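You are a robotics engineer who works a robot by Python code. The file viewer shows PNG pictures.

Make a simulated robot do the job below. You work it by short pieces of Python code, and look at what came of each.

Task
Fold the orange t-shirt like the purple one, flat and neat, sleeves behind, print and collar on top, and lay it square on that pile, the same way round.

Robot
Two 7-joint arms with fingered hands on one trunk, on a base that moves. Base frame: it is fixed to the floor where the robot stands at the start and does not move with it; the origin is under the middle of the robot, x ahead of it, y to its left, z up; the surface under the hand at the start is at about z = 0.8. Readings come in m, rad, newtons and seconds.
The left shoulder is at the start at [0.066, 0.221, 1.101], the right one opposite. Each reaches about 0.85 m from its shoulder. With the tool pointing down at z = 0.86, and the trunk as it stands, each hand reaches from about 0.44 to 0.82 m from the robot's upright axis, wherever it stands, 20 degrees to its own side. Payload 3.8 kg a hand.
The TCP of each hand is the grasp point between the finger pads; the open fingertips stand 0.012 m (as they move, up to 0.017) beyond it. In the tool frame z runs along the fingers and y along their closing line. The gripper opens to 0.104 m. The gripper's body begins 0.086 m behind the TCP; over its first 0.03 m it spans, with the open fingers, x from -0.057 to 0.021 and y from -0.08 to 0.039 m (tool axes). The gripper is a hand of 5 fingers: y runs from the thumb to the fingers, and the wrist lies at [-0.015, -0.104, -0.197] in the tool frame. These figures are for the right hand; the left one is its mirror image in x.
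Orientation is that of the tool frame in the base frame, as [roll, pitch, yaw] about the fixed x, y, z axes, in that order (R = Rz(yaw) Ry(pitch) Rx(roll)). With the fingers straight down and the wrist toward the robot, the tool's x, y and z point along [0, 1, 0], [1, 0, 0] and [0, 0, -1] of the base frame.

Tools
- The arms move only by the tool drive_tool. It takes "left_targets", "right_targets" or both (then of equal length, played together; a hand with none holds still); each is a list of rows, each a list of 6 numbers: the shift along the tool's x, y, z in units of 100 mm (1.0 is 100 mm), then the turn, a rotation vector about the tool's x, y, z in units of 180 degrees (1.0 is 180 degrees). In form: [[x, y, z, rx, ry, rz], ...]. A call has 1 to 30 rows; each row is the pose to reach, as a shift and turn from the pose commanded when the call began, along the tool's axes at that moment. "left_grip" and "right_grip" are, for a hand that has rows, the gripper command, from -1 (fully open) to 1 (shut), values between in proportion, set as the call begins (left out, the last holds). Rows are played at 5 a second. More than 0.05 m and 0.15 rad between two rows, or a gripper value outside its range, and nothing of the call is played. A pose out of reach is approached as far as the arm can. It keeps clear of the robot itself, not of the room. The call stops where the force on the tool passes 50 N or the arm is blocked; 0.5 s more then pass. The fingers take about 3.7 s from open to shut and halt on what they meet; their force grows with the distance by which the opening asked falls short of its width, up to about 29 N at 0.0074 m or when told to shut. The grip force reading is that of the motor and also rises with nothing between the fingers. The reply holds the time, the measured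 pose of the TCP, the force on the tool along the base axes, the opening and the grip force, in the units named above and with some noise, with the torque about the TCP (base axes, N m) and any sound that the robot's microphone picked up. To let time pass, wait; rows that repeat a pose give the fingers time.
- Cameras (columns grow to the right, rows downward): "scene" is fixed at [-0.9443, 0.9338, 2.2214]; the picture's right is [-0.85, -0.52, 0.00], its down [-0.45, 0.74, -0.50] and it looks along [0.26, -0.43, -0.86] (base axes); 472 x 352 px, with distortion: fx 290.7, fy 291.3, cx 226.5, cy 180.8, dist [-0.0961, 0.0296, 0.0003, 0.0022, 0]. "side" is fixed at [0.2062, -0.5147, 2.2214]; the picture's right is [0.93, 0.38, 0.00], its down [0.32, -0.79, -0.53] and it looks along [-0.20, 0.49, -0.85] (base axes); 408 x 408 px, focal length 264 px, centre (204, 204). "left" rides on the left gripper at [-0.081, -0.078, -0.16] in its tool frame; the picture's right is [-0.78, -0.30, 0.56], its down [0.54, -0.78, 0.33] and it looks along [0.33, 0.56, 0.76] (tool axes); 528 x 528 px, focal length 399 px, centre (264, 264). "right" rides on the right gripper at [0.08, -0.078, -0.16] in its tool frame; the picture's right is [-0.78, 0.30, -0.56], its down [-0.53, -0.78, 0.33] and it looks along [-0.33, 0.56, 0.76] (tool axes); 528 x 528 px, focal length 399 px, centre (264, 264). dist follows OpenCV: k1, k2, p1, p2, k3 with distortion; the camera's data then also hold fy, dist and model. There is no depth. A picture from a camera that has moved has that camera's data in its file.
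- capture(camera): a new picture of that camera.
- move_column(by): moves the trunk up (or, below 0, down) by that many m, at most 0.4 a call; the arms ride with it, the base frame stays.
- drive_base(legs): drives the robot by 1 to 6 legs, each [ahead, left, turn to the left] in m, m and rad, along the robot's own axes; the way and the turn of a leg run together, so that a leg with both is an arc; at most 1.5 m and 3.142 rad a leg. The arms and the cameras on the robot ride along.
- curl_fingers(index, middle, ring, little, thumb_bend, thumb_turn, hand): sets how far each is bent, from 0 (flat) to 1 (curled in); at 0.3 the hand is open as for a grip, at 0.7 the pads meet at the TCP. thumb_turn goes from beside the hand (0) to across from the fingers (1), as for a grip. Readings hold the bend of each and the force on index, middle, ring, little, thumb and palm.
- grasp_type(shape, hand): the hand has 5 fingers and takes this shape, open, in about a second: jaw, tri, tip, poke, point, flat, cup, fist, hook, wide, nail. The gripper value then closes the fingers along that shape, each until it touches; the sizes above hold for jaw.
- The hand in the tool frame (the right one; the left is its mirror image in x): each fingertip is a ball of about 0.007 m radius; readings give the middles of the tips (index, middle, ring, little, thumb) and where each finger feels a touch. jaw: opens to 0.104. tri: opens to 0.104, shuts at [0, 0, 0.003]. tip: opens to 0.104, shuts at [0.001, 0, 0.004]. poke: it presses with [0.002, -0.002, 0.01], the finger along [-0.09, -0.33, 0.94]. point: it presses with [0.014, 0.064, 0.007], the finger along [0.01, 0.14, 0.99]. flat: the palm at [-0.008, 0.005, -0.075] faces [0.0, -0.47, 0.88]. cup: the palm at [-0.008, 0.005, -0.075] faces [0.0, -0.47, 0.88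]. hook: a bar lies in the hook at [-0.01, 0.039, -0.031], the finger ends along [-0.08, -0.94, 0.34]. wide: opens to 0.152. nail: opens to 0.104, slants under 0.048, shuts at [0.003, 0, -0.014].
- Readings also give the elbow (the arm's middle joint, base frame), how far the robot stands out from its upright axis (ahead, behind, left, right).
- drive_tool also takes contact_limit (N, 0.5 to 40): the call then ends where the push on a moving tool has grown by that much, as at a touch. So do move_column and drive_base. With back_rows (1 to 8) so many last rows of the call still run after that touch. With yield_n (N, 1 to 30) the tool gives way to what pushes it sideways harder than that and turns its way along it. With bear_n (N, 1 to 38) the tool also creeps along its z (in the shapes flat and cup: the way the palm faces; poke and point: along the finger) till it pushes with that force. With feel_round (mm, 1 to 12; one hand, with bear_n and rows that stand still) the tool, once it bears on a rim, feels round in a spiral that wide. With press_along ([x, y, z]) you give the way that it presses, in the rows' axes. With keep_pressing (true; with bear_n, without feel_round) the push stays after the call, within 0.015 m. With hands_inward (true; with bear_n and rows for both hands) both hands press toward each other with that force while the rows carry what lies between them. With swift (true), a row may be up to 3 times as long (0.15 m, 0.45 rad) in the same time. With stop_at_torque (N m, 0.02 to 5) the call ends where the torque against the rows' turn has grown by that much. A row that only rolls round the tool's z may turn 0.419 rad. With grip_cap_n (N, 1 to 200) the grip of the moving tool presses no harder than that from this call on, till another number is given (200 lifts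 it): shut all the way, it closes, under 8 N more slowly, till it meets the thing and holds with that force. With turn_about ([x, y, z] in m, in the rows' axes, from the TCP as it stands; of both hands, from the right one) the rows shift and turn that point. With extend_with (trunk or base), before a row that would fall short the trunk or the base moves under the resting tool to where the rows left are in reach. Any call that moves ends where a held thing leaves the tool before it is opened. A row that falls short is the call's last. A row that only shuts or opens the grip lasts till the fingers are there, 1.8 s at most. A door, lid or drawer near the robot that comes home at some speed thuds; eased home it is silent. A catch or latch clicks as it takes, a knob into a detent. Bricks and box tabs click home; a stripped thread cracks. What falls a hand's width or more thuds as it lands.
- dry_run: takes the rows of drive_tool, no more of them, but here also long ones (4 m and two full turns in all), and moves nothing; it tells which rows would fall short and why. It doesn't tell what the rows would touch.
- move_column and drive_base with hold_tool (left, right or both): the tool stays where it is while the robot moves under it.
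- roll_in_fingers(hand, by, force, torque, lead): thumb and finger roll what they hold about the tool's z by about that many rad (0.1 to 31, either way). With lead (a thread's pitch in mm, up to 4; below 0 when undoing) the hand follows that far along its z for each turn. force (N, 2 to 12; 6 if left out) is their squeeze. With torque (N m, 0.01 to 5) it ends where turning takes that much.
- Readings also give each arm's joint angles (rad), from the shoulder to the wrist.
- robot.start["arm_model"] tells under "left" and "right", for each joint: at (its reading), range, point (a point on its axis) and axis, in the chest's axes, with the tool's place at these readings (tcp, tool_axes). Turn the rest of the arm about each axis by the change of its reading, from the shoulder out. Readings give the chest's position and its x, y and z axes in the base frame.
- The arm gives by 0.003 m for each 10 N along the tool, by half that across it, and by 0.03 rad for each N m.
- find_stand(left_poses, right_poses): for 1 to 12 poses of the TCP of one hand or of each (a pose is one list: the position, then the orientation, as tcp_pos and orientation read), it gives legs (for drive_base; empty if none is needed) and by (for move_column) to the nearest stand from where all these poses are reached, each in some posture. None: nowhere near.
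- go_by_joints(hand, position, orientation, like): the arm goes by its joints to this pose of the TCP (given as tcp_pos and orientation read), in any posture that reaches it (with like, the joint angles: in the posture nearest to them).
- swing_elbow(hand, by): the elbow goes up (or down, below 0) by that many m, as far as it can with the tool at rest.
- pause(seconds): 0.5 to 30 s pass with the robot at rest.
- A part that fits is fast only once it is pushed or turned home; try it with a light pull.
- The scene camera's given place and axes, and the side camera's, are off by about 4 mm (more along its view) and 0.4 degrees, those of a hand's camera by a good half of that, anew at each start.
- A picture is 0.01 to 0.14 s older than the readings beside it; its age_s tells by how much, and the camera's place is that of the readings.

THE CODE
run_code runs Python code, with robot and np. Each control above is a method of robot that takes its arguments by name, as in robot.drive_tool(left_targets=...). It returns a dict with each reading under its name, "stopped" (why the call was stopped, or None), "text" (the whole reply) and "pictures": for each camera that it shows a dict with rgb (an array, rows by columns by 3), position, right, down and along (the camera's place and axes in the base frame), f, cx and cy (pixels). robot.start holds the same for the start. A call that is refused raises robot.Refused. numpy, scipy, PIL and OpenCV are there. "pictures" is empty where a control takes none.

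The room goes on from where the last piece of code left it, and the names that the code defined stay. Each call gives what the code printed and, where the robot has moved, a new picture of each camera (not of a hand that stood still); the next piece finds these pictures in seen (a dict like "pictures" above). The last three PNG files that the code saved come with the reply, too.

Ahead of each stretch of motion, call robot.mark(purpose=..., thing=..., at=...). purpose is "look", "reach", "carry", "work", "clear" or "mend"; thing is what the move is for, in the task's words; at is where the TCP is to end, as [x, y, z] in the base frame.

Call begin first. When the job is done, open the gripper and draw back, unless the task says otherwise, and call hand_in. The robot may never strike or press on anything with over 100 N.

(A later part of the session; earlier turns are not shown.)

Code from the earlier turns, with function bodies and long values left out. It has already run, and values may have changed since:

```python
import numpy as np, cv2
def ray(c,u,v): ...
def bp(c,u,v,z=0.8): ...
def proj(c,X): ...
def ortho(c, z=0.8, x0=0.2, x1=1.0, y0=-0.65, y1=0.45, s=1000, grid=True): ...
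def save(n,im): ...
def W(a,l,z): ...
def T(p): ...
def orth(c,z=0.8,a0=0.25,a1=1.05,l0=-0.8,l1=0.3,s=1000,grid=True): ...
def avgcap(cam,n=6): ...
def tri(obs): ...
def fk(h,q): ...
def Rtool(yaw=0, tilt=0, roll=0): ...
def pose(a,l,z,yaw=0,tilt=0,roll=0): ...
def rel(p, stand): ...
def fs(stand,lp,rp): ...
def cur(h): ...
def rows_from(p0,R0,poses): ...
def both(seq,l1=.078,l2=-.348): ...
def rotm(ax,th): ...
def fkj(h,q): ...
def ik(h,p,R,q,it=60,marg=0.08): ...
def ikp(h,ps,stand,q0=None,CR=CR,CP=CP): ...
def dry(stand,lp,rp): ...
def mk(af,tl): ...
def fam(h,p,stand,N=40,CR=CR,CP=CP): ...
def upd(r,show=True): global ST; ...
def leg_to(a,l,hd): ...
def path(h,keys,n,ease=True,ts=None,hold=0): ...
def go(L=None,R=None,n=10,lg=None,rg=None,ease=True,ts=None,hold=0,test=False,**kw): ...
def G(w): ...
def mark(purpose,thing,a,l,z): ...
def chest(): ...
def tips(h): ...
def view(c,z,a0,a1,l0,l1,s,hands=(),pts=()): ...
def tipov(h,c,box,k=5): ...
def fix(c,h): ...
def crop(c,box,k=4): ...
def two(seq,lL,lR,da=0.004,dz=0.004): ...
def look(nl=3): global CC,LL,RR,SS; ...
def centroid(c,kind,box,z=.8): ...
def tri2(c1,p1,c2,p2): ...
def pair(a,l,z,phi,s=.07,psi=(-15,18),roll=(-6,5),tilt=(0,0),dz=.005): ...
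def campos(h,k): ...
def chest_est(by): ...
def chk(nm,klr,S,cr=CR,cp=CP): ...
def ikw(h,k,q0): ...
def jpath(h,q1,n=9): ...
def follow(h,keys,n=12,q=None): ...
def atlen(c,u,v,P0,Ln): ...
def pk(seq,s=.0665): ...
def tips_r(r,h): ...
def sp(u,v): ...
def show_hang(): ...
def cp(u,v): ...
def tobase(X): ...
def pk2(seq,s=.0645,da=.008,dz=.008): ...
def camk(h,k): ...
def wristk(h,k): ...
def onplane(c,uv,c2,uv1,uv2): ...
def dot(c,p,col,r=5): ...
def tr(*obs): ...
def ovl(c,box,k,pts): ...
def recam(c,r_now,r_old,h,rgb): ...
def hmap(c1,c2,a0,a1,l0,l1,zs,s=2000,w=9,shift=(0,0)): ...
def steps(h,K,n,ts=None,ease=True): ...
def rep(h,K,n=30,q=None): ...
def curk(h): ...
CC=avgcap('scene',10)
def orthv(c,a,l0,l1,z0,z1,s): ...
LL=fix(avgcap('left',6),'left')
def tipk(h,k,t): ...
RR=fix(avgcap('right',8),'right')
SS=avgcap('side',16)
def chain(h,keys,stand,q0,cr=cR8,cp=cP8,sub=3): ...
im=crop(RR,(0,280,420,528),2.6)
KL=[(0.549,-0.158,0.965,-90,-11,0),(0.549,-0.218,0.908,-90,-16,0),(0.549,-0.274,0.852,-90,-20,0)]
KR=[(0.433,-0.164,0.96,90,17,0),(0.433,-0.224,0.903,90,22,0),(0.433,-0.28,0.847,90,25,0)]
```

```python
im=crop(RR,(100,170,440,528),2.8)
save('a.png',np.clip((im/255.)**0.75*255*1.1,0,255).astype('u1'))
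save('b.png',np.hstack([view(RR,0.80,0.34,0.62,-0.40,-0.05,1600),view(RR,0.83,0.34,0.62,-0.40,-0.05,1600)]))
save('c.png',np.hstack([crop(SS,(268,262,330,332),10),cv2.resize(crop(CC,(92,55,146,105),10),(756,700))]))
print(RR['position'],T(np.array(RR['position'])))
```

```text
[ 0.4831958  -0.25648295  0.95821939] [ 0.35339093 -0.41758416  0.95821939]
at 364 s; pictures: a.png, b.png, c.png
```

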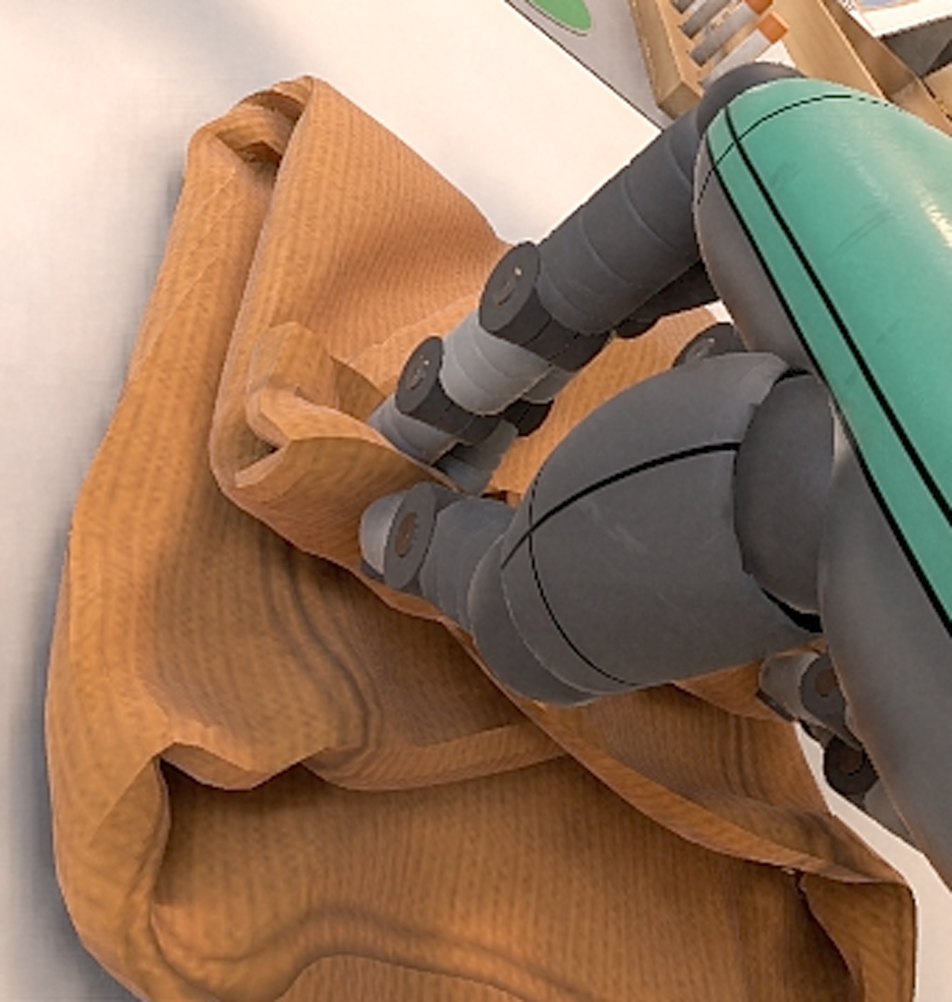

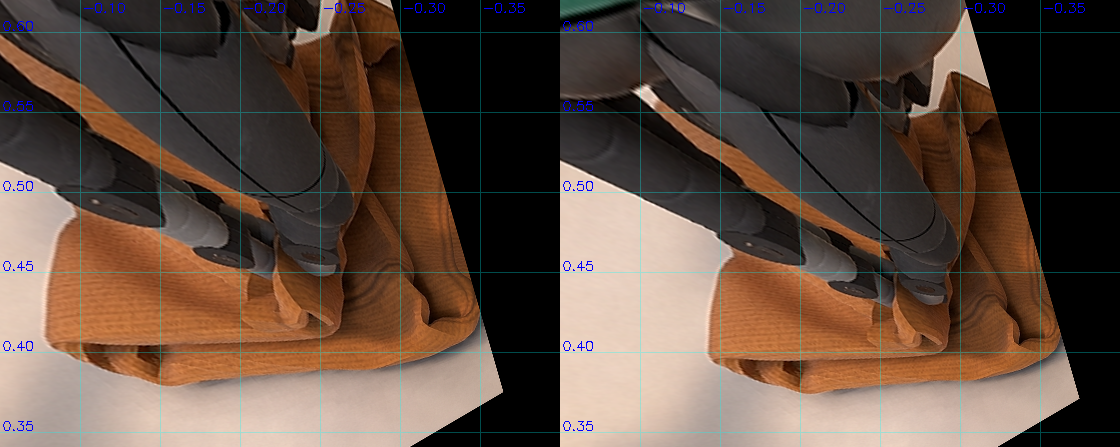

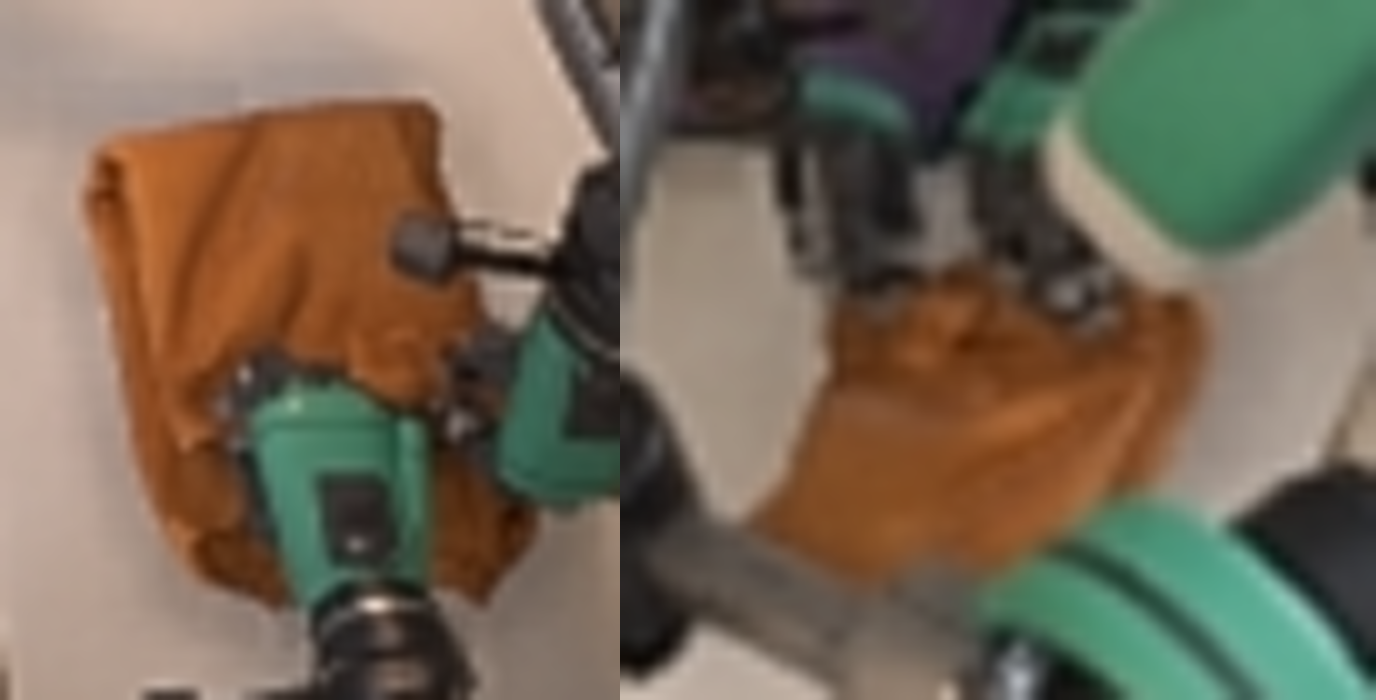

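```python
im=crop(LL,(200,170,528,528),3)
save('a.png',np.clip((im/255.)**1.1*255*1.05,0,255).astype('u1'))
save('b.png',np.hstack([view(LL,0.805,0.40,0.64,-0.40,-0.15,2200),view(LL,0.83,0.40,0.64,-0.40,-0.15,2200)]))
R_m3,S_m3,L_m3=RR,SS,LL
```

```text
at 364 s; pictures: a.png, b.png
```

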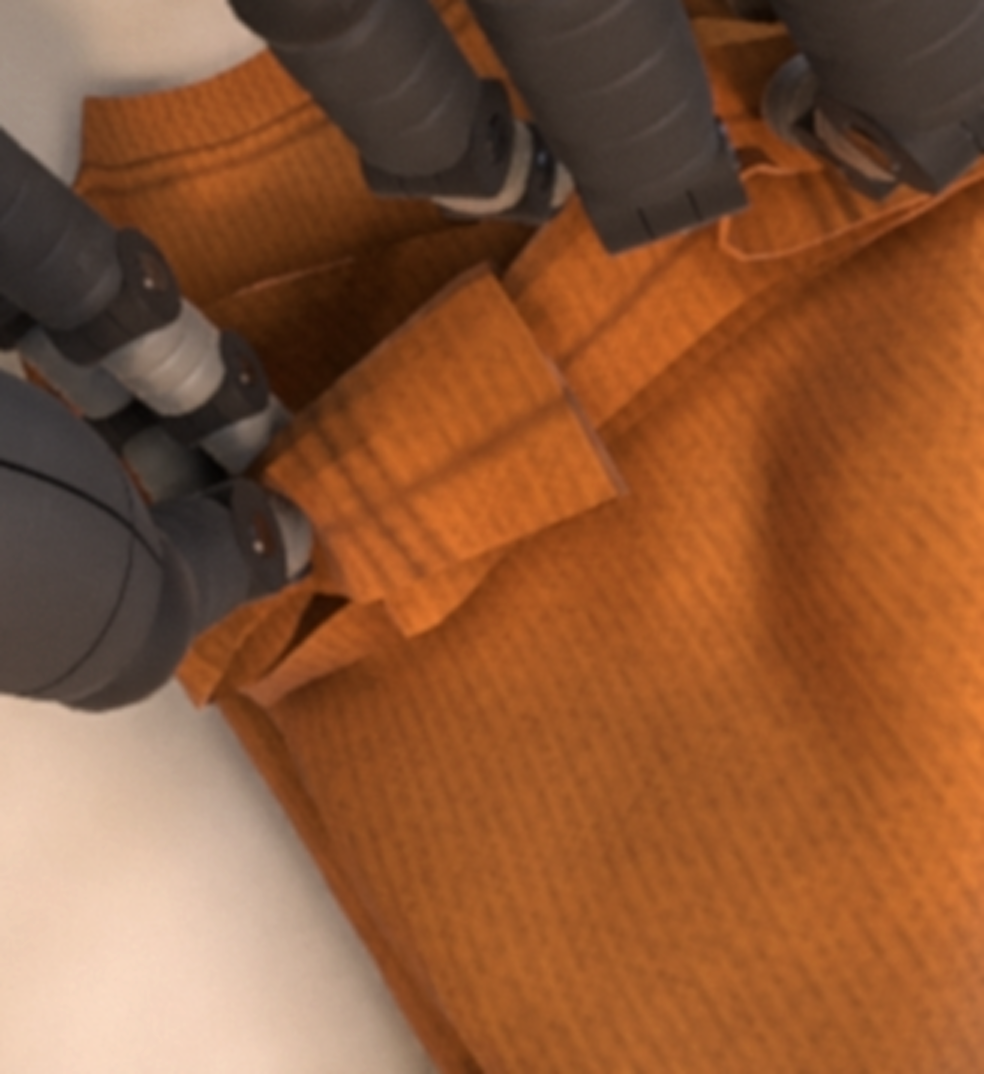

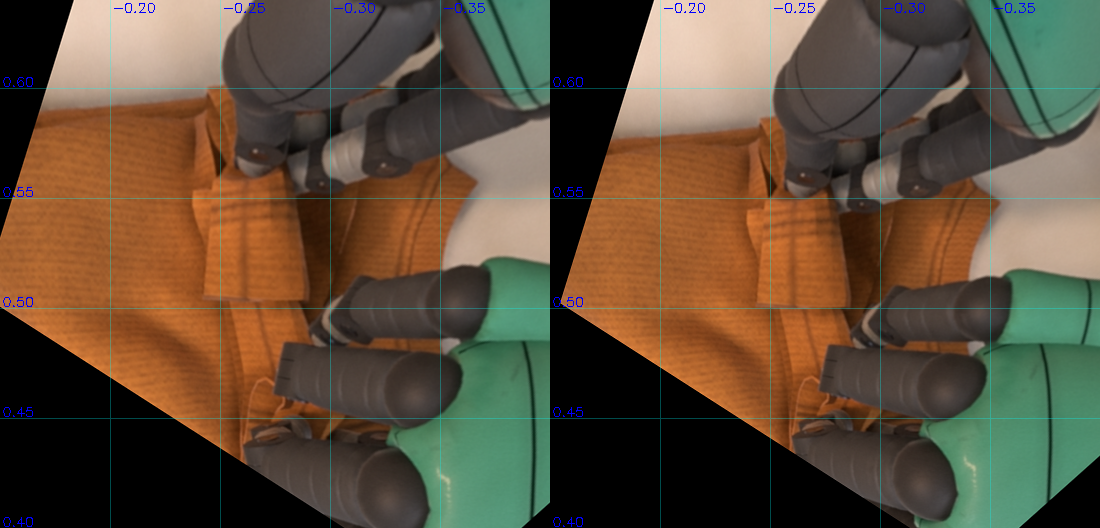

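```python
mark('work','square the cross fold of the orange t-shirt',0.434,-0.254,0.85)
go(R=[(0.435,-0.262,0.858,90,25,0),(0.435,-0.252,0.85,90,25,0)],n=5)
look()
save('a.png',np.hstack([LL['rgb'],RR['rgb']]))
save('b.png',np.vstack([view(SS,0.815,0.34,0.64,-0.44,0.0,2200)]))
```

```text
t 366.1 stopped None
  left tcp [ 0.5492 -0.2735  0.8511] F [-0.5, -0.9, -0.2] open 0.0 gf 29.0 elb [0.48 0.07 1.04] q [ 2.    0.3  -1.56  1.2   1.71 -1.37 -0.18] ff [0.0, 0.0, 0.1, 0.0, 0.0, 0.0]
  right tcp [ 0.4344 -0.2517  0.8505] F [0.4, -0.1, 0.4] open 0.0 gf 29.5 elb [ 0.13 -0.48  0.94] q [ 1.54  0.63 -1.14  1.45  2.31 -1.45 -1.31] ff [0.0, 0.0, 0.1, 0.0, 0.0, 0.1]
  base [0.007 0.01 ] -28.7 chest [ 0.061 -0.019  1.022]
at 366 s; pictures: scene, right, side, a.png, b.png
```

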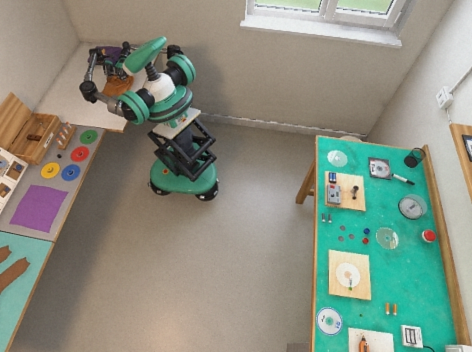

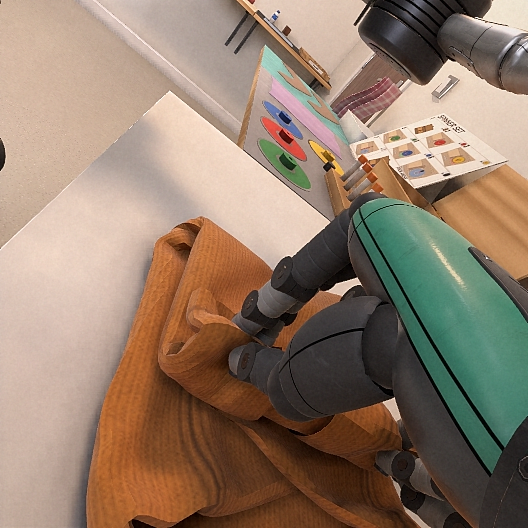

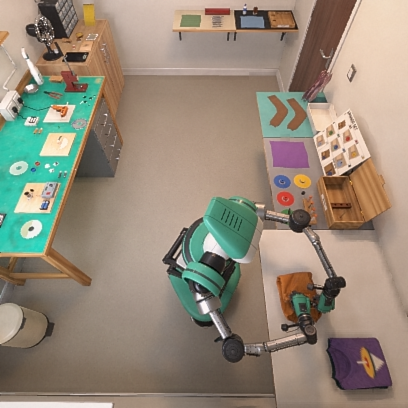

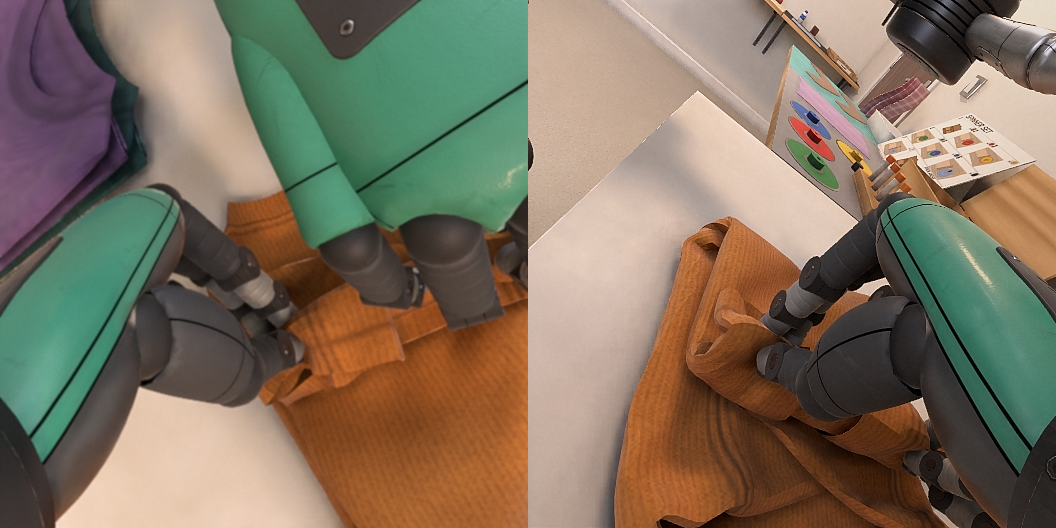

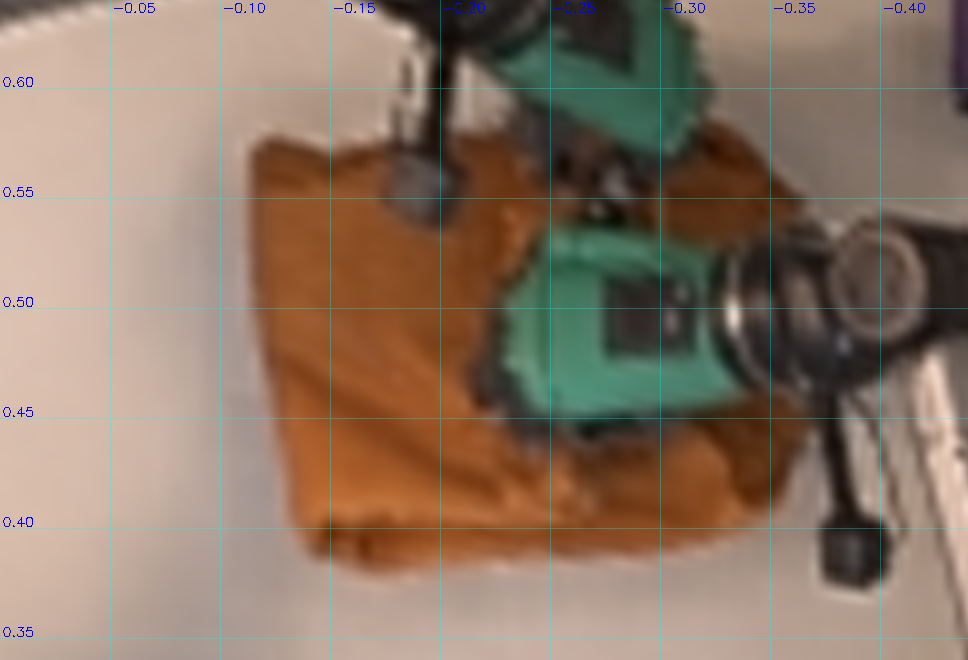

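```python
mark('clear','hem of the orange t-shirt',0.549,-0.335,0.88)
KL=[(0.549,-0.274,0.849,-90,-4,0),(0.549,-0.30,0.848,-90,13,0),(0.549,-0.332,0.849,-90,15,0),(0.549,-0.34,0.885,-90,10,0)]
KR=[(0.434,-0.278,0.843,90,9,0),(0.434,-0.312,0.843,90,-8,0),(0.434,-0.345,0.844,90,-10,0),(0.434,-0.353,0.88,90,-5,0)]
ts=[0,.3,.58,.8,1]
rep('left',KL[:3]);rep('right',KR[:3]);print(steps('left',KL,20,ts,False),steps('right',KR,20,ts,False))
print(tipk('left',KL[2],[0,-.022,.003]),tipk('right',KR[2],[0,.022,.004]))
go(KL,KR,n=20,ts=ts,ease=False,lg=G(.03),rg=G(.03))
look()
save('a.png',np.hstack([LL['rgb'],RR['rgb']]))
save('b.png',np.vstack([view(SS,0.815,0.34,0.64,-0.44,0.0,2200)]))
```

```text
left [ 1.79  0.54 -1.43  1.49  1.63 -0.76 -0.19] 0.0001 elb [0.49 0.14 0.99] wr [ 0.56 -0.18  1.01] cam [ 0.47 -0.22  0.98]
right [ 1.8   0.65 -1.31  1.48  1.93 -1.61 -1.2 ] 0.0 elb [ 0.13 -0.49  1.  ] wr [ 0.45 -0.41  1.06] cam [ 0.35 -0.39  1.02]
(np.float64(0.013), 0.065) (np.float64(0.013), 0.065)
[ 0.549      -0.31152609  0.8404082 ] [ 0.434      -0.32402882  0.83624051]
t 370.7 stopped None
  left tcp [ 0.5491 -0.3394  0.8845] F [-0.1, -0.6, -0.1] open 0.0307 gf 0.1 elb [0.49 0.12 1.02] q [ 1.88  0.46 -1.42  1.39  1.68 -0.9  -0.18] ff [0.0, 0.0, 0.0, 0.0, 0.1, 0.1]
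  right tcp [ 0.4344 -0.3526  0.8798] F [0.1, -0.1, -0.1] open 0.0301 gf 0.1 elb [ 0.13 -0.49  1.01] q [ 1.83  0.65 -1.27  1.4   2.02 -1.67 -1.23] ff [0.0, 0.0, 0.0, 0.0, 0.0, 0.1]
  base [0.008 0.01 ] -28.7 chest [ 0.06  -0.018  1.024]
at 371 s; pictures: scene, right, left, side, a.png, b.png
```

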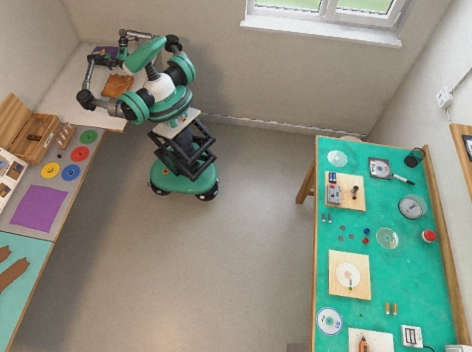

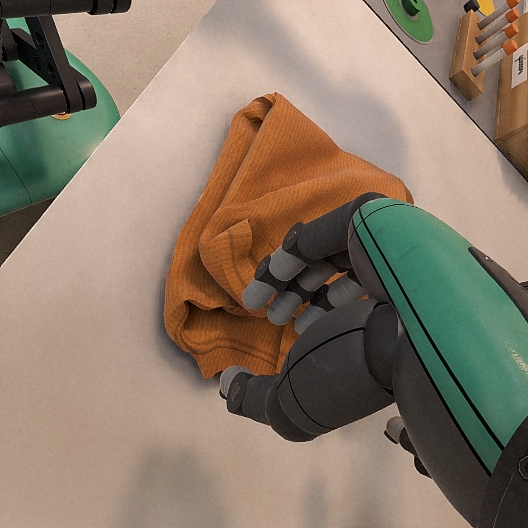

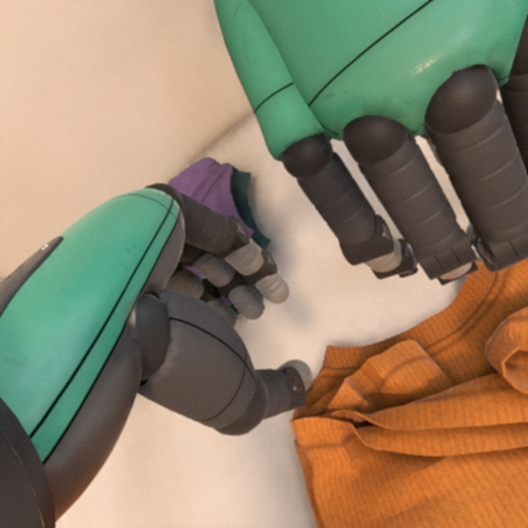

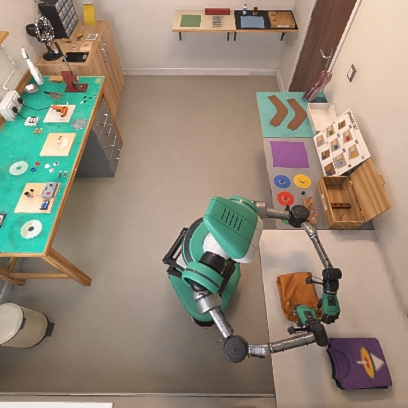

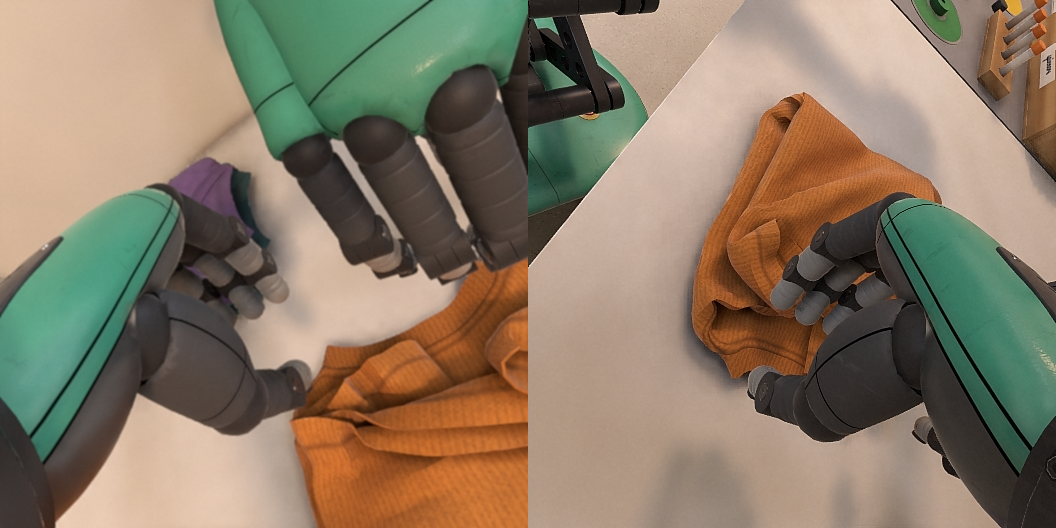

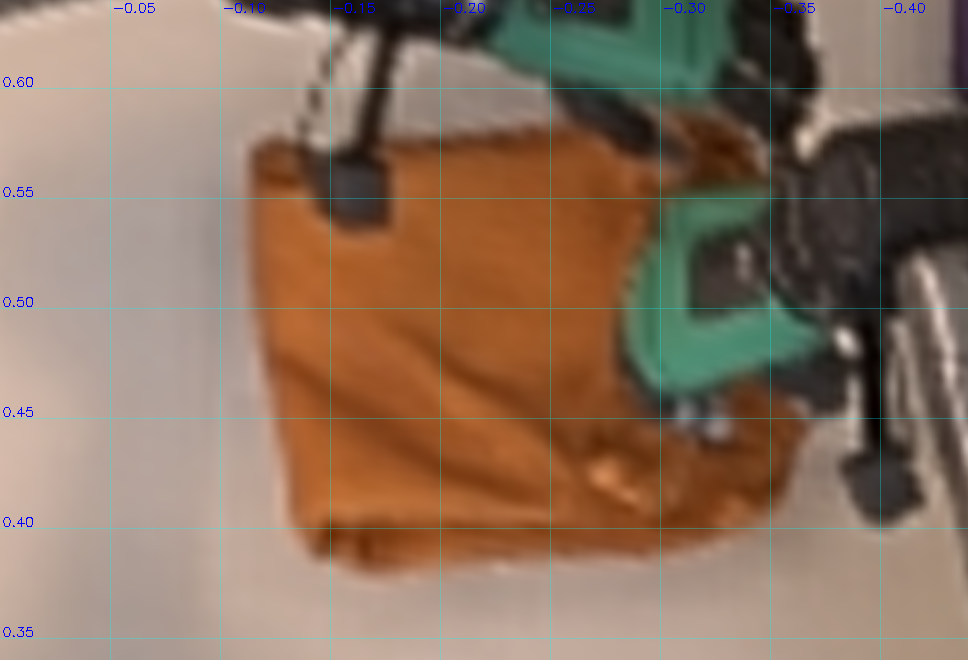

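```python
def br(im,g=.8,k=1.08): return np.clip((im/255.)**g*255*k,0,255).astype('u1')
save('a.png',br(crop(RR,(150,170,350,400),4.5)))
save('b.png',crop(LL,(270,250,528,500),4))
save('c.png',np.hstack([br(view(RR,0.825,0.36,0.62,-0.40,-0.15,2200)),view(LL,0.825,0.36,0.62,-0.40,-0.15,2200)]))
R_m4,S_m4,L_m4=RR,SS,LL
```

```text
at 371 s; pictures: a.png, b.png, c.png
```

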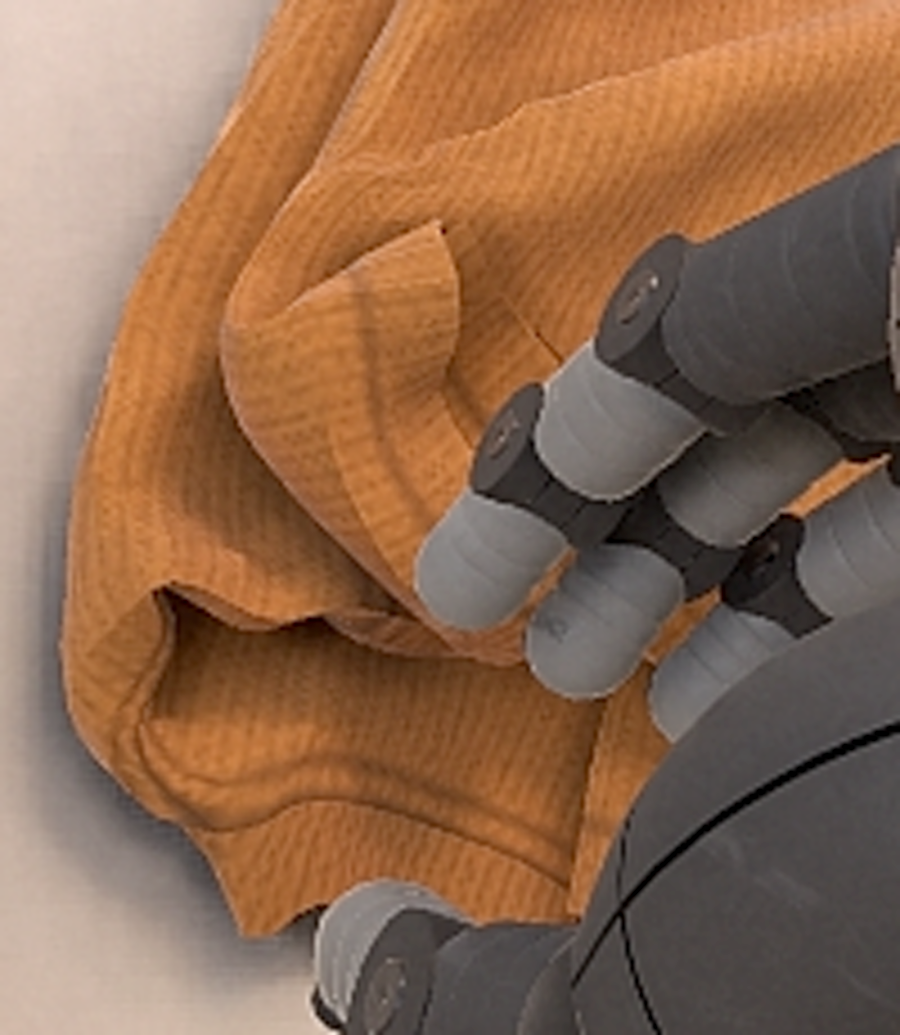

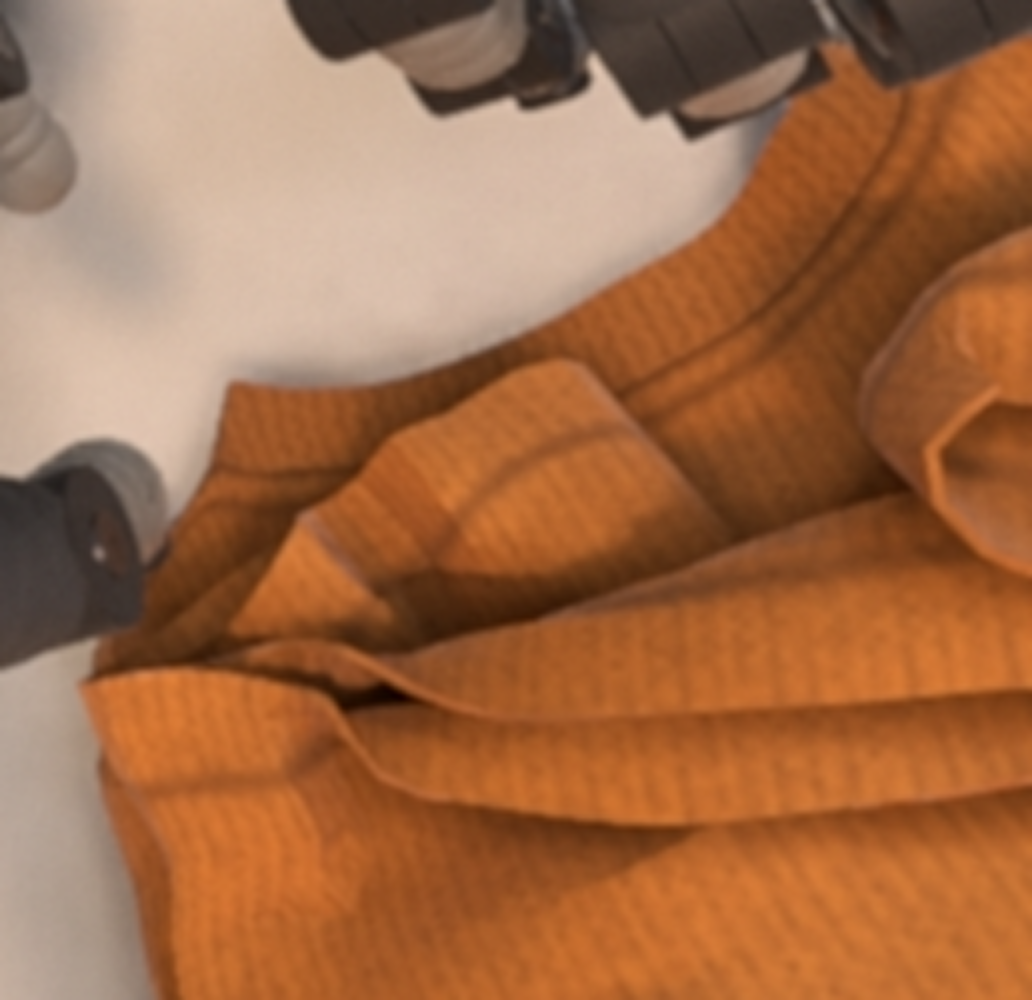

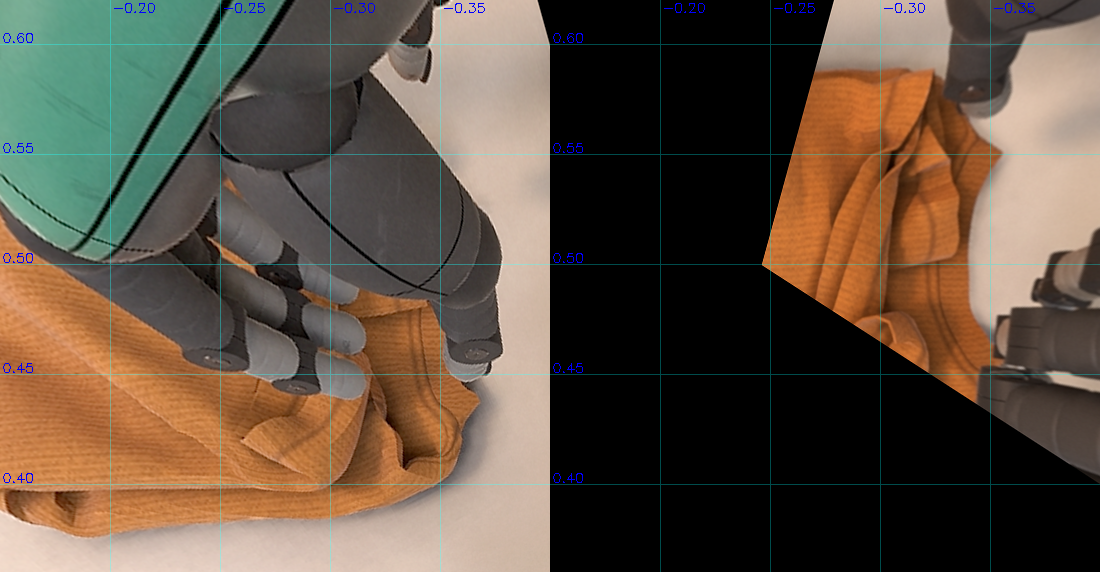

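```python
print(tr((LL,270+575/4,250+360/4),(RR,150+572/4.5,170+915/4.5)))
save('a.png',crop(SS,(270,268,325,330),16))
for z in(.81,.82,.83,.84):
    p=bp(RR,248,219,z) if True else None
    print(z,T(np.array(p)).round(3) if len(p)==3 else p, proj(SS,np.array(p)))
```

```text
(array([ 0.501, -0.339,  0.804]), [array([11.7,  1.1]), array([6. , 6.8])])
0.81 [ 0.425 -0.248  0.81 ] (array(286.59657603), np.float64(297.46976415034385))
0.82 [ 0.422 -0.256  0.82 ] (array(286.74991475), np.float64(298.4654130200483))
0.83 [ 0.419 -0.263  0.83 ] (array(286.90605772), np.float64(299.47927026278046))
0.84 [ 0.416 -0.27   0.84 ] (array(287.06508257), np.float64(300.5118399786396))
at 371 s; pictures: a.png
```

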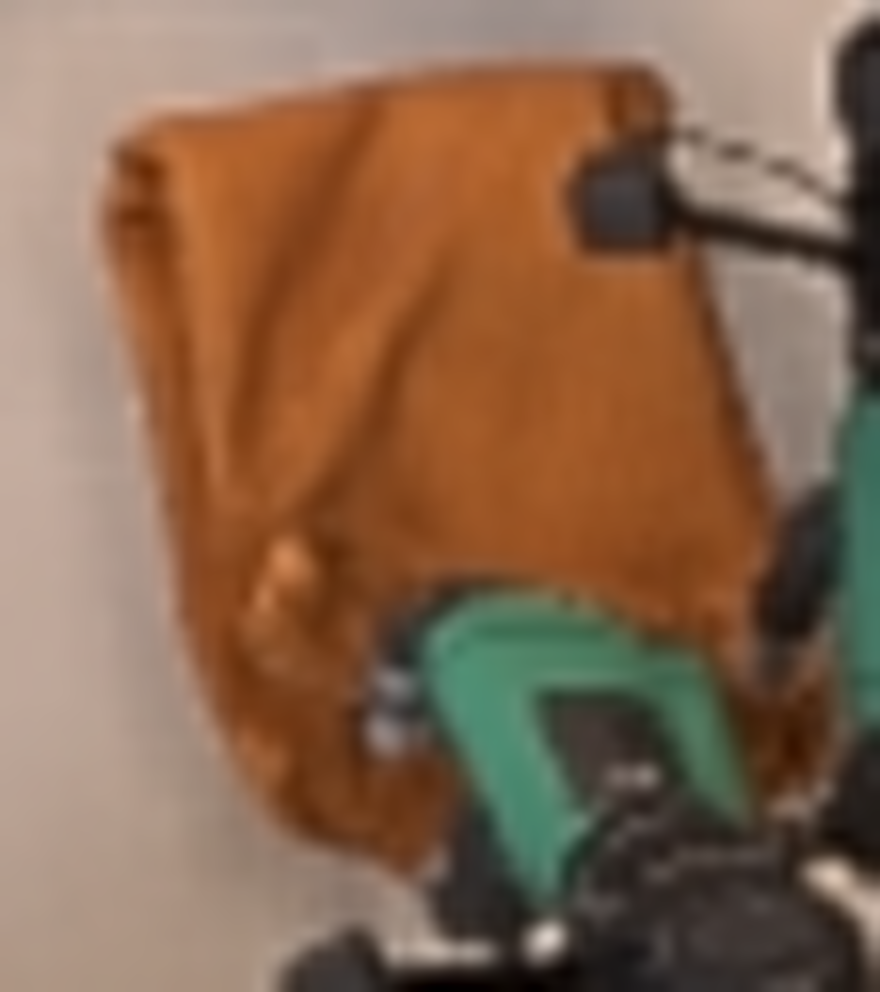

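```python
mark('work','smooth the turned-back hem of the orange t-shirt',0.424,-0.375,0.85)
fz=lambda k:tipk('right',k,[-.003,.032,.004])
k0=(0.424,-0.262,0.844,90,-25,0);k1=(0.424,-0.335,0.844,90,-25,0);k2=(0.424,-0.378,0.842,90,-25,0)
print(fz(k0),fz(k1),fz(k2),tipk('right',k2,[0,-.033,.003]))
KL=[(0.595,-0.275,0.895,-97,5,0),(0.61,-0.25,0.89,-100,0,0)]
KR=[(0.43,-0.33,0.885,90,-10,0),(0.424,-0.268,0.878,90,-23,0),(0.424,-0.258,0.846,90,-25,0)]
rep('left',KL);rep('right',KR)
print(campos('left',KL[-1]))
go(KL,KR,n=12,ts=None,rg=G(.05),test=True)
```

```text
[ 0.427      -0.23468862  0.82685098] [ 0.427      -0.30768862  0.82685098] [ 0.427      -0.35068862  0.82485098] [ 0.424      -0.40917601  0.85322748]
left [ 1.91  0.52 -1.37  1.21  1.86 -1.23 -0.59] 0.0001 elb [0.49 0.14 1.02] wr [ 0.64 -0.15  1.09] cam [ 0.54 -0.16  1.05]
right [ 1.9   0.49 -1.43  1.69  1.76 -1.58 -0.85] 0.0 elb [ 0.17 -0.46  1.02] wr [ 0.44 -0.27  1.07] cam [ 0.34 -0.26  1.02]
[ 0.54377513 -0.15911949  1.05      ]
DRY: every row is in reach
at 371 s; pictures: scene, side
```

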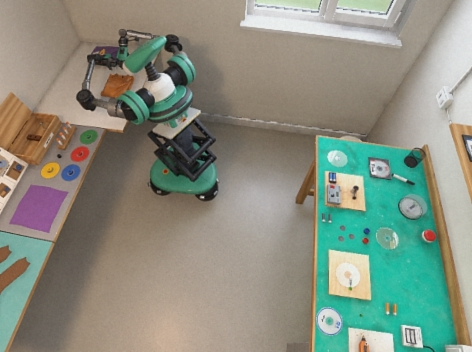

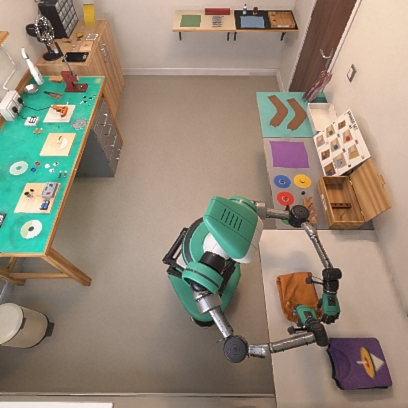

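```python
go(KL,KR,n=12,rg=G(.05))
look()
save('a.png',np.hstack([crop(LL,(200,200,528,528),2),br(crop(RR,(100,150,428,478),2))]))
print(tips('right'))
```

```text
t 373.6 stopped None
  left tcp [ 0.6103 -0.25    0.8903] F [-0.3, -0.7, -0.1] open 0.0307 gf 0.0 elb [0.49 0.13 1.02] q [ 1.91  0.52 -1.36  1.2   1.86 -1.24 -0.59] ff [0.1, 0.0, 0.0, 0.1, 0.0, 0.1]
  right tcp [ 0.4238 -0.2582  0.8456] F [-0.3, -0.2, -0.6] open 0.048 gf 0.1 elb [ 0.17 -0.46  1.02] q [ 1.91  0.49 -1.44  1.7   1.76 -1.57 -0.84] ff [0.0, 0.1, 0.0, 0.1, 0.1, 0.0]
  base [0.008 0.01 ] -28.7 chest [ 0.061 -0.019  1.022]
[[ 0.41789615 -0.23095239  0.82793027]
 [ 0.43499328 -0.23164717  0.82805404]
 [ 0.45039699 -0.22765353  0.83205736]
 [ 0.46658551 -0.22271467  0.842352  ]
 [ 0.42358192 -0.28968452  0.85655734]]
at 374 s; pictures: scene, right, left, side, a.png
```

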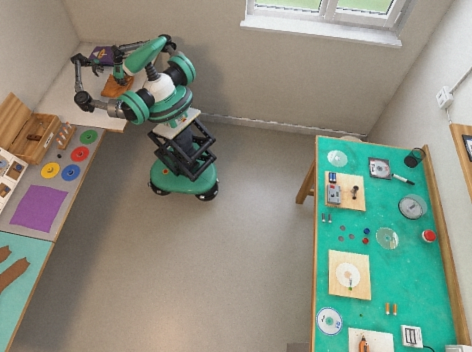

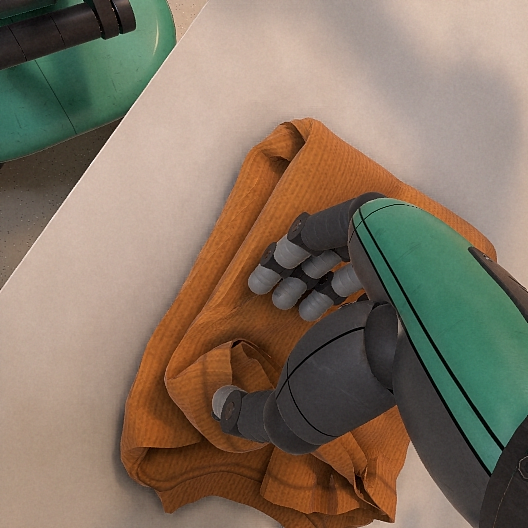

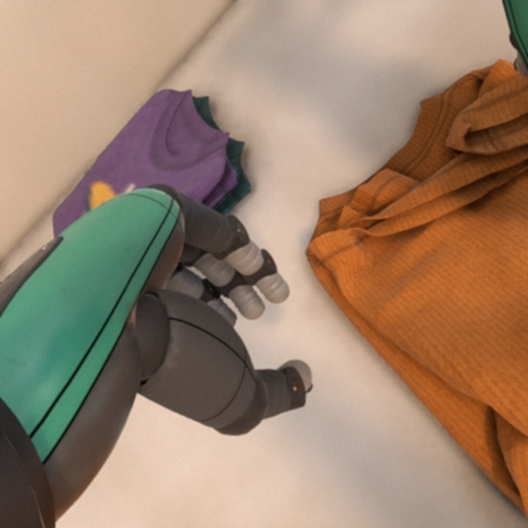

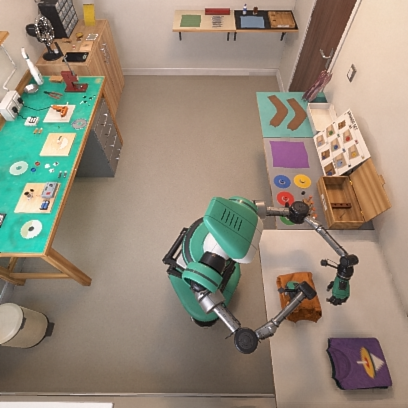

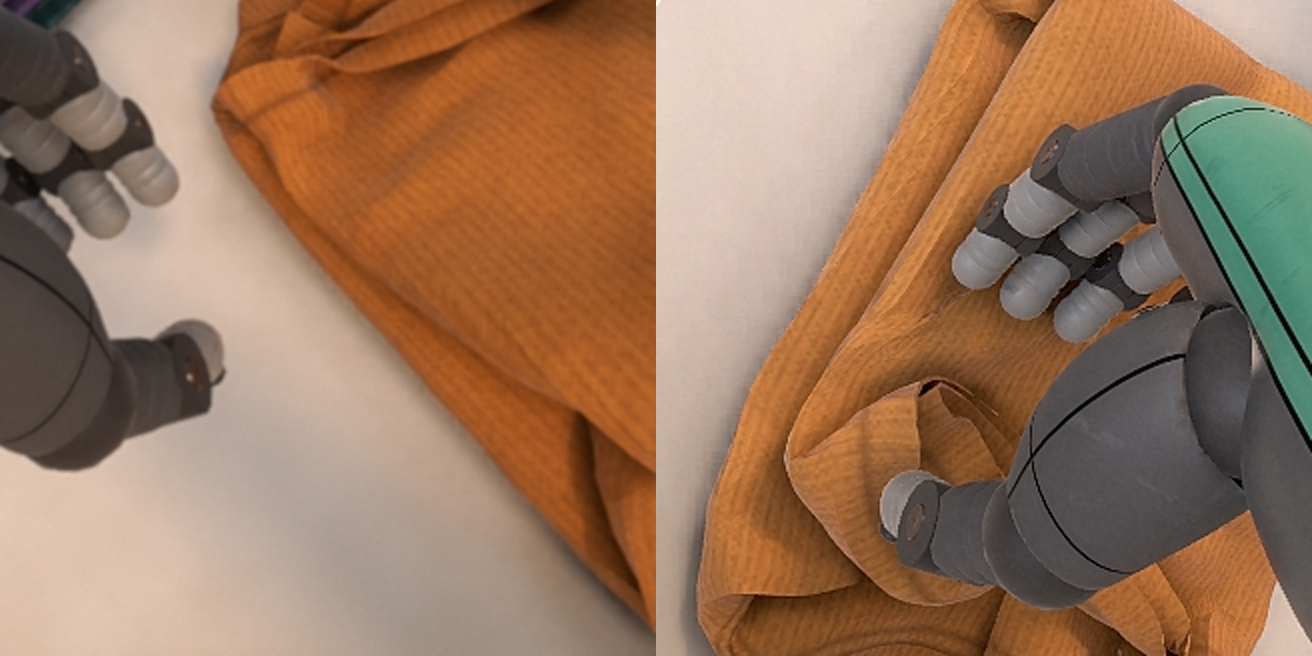

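```python
print(tr((R_m4,248,219),(RR,231.5,341)))
R_m5,L_m5=RR,LL
KR=[(0.424,-0.32,0.845,90,-25,0),(0.424,-0.368,0.843,90,-25,0),(0.424,-0.385,0.852,90,-22,0),(0.424,-0.385,0.885,88,-15,0)]
go(R=KR,n=16)
look()
save('a.png',np.hstack([crop(LL,(264,20,528,300),2.4),br(crop(RR,(130,90,394,370),2.4))]))
save('b.png',np.vstack([view(SS,0.815,0.34,0.64,-0.44,0.0,2200)]))
```

```text
(array([ 0.418, -0.265,  0.833]), [array([-0.4, -0.1]), array([0.5, 0.2])])
t 377.1 stopped None
  left tcp [ 0.6102 -0.2501  0.8903] F [-0.2, -0.6, -0.1] open 0.0307 gf 0.1 elb [0.49 0.14 1.02] q [ 1.91  0.52 -1.36  1.2   1.86 -1.24 -0.6 ] ff [0.0, 0.0, 0.0, 0.0, 0.1, 0.0]
  right tcp [ 0.4243 -0.3845  0.8855] F [0.0, 0.1, -0.4] open 0.048 gf 0.0 elb [ 0.12 -0.49  1.02] q [ 1.91  0.69 -1.34  1.46  1.93 -1.69 -1.2 ] ff [0.0, 0.1, 0.0, 0.0, 0.0, 0.0]
  base [0.008 0.01 ] -28.7 chest [ 0.061 -0.019  1.023]
at 377 s; pictures: scene, right, side, a.png, b.png
```

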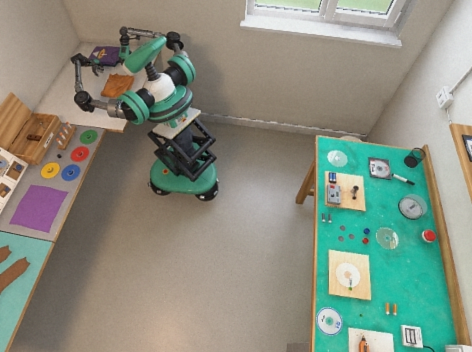

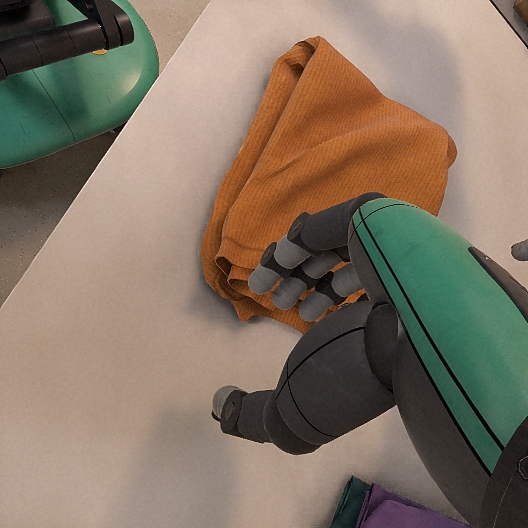

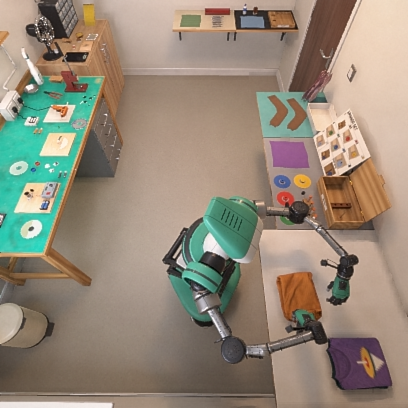

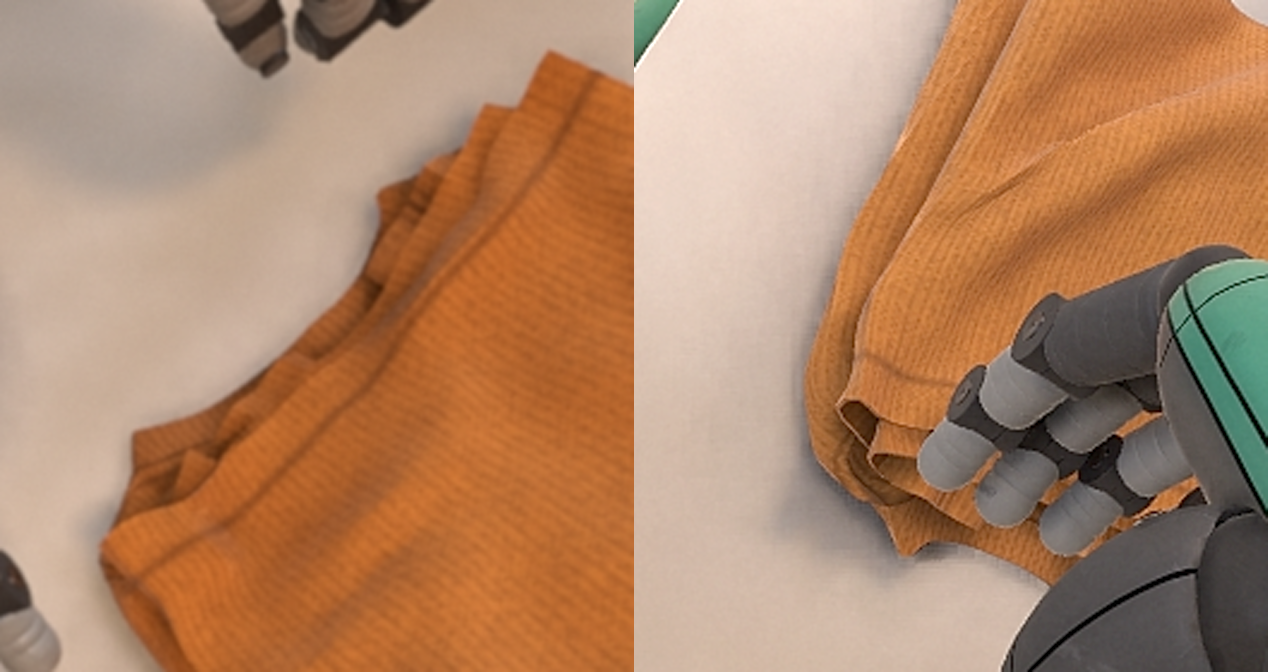

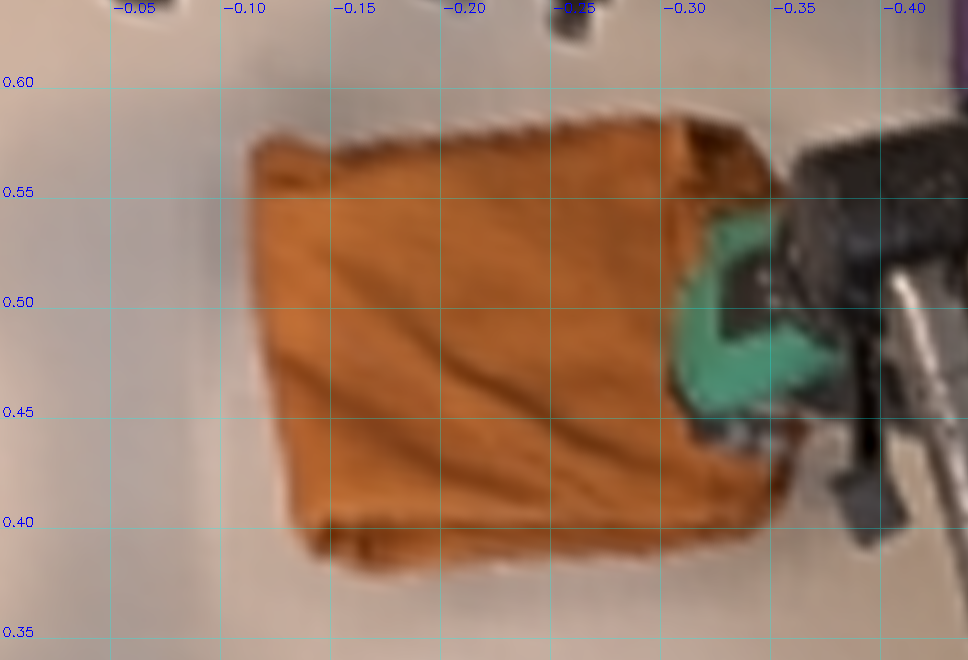

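```python
R_m6,L_m6,S_m6=RR,LL,SS
save('a.png',np.hstack([br(view(RR,0.80,0.36,0.62,-0.40,-0.15,2200)),br(view(RR,0.825,0.36,0.62,-0.40,-0.15,2200))]))
save('b.png',np.hstack([view(LL,0.805,0.36,0.62,-0.40,-0.15,2200),view(LL,0.83,0.36,0.62,-0.40,-0.15,2200)]))
f=lambda u,v:(264+u/2.4,20+v/2.4);g=lambda u,v:(130+(u-634)/2.4,90+v/2.4)
print('near collar tip',tr((LL,*f(378,188)),(RR,*g(900,555))))
print('near hem corner',tr((LL,*f(551,50)),(RR,*g(841,405))))
print('near hem inner corner',tr((LL,*f(484,104)),(RR,*g(868,460))))
print('far collar tip',tr((LL,*f(133,432)),(L_m4,270+231/4,250+383/4)))
```

```text
near collar tip (array([ 0.45 , -0.366,  0.801]), [array([ 6.8, -1.4]), array([3.1, 5.8])])
near hem corner (array([ 0.407, -0.343,  0.822]), [array([ 6.7, -2.4]), array([2.3, 5.3])])
near hem inner corner (array([ 0.423, -0.35 ,  0.816]), [array([ 6.6, -2. ]), array([2.5, 5.4])])
far collar tip (array([ 0.559, -0.368,  0.801]), [array([-1.5, -0.6]), array([1.7, 1.1])])
at 377 s; pictures: a.png, b.png
```

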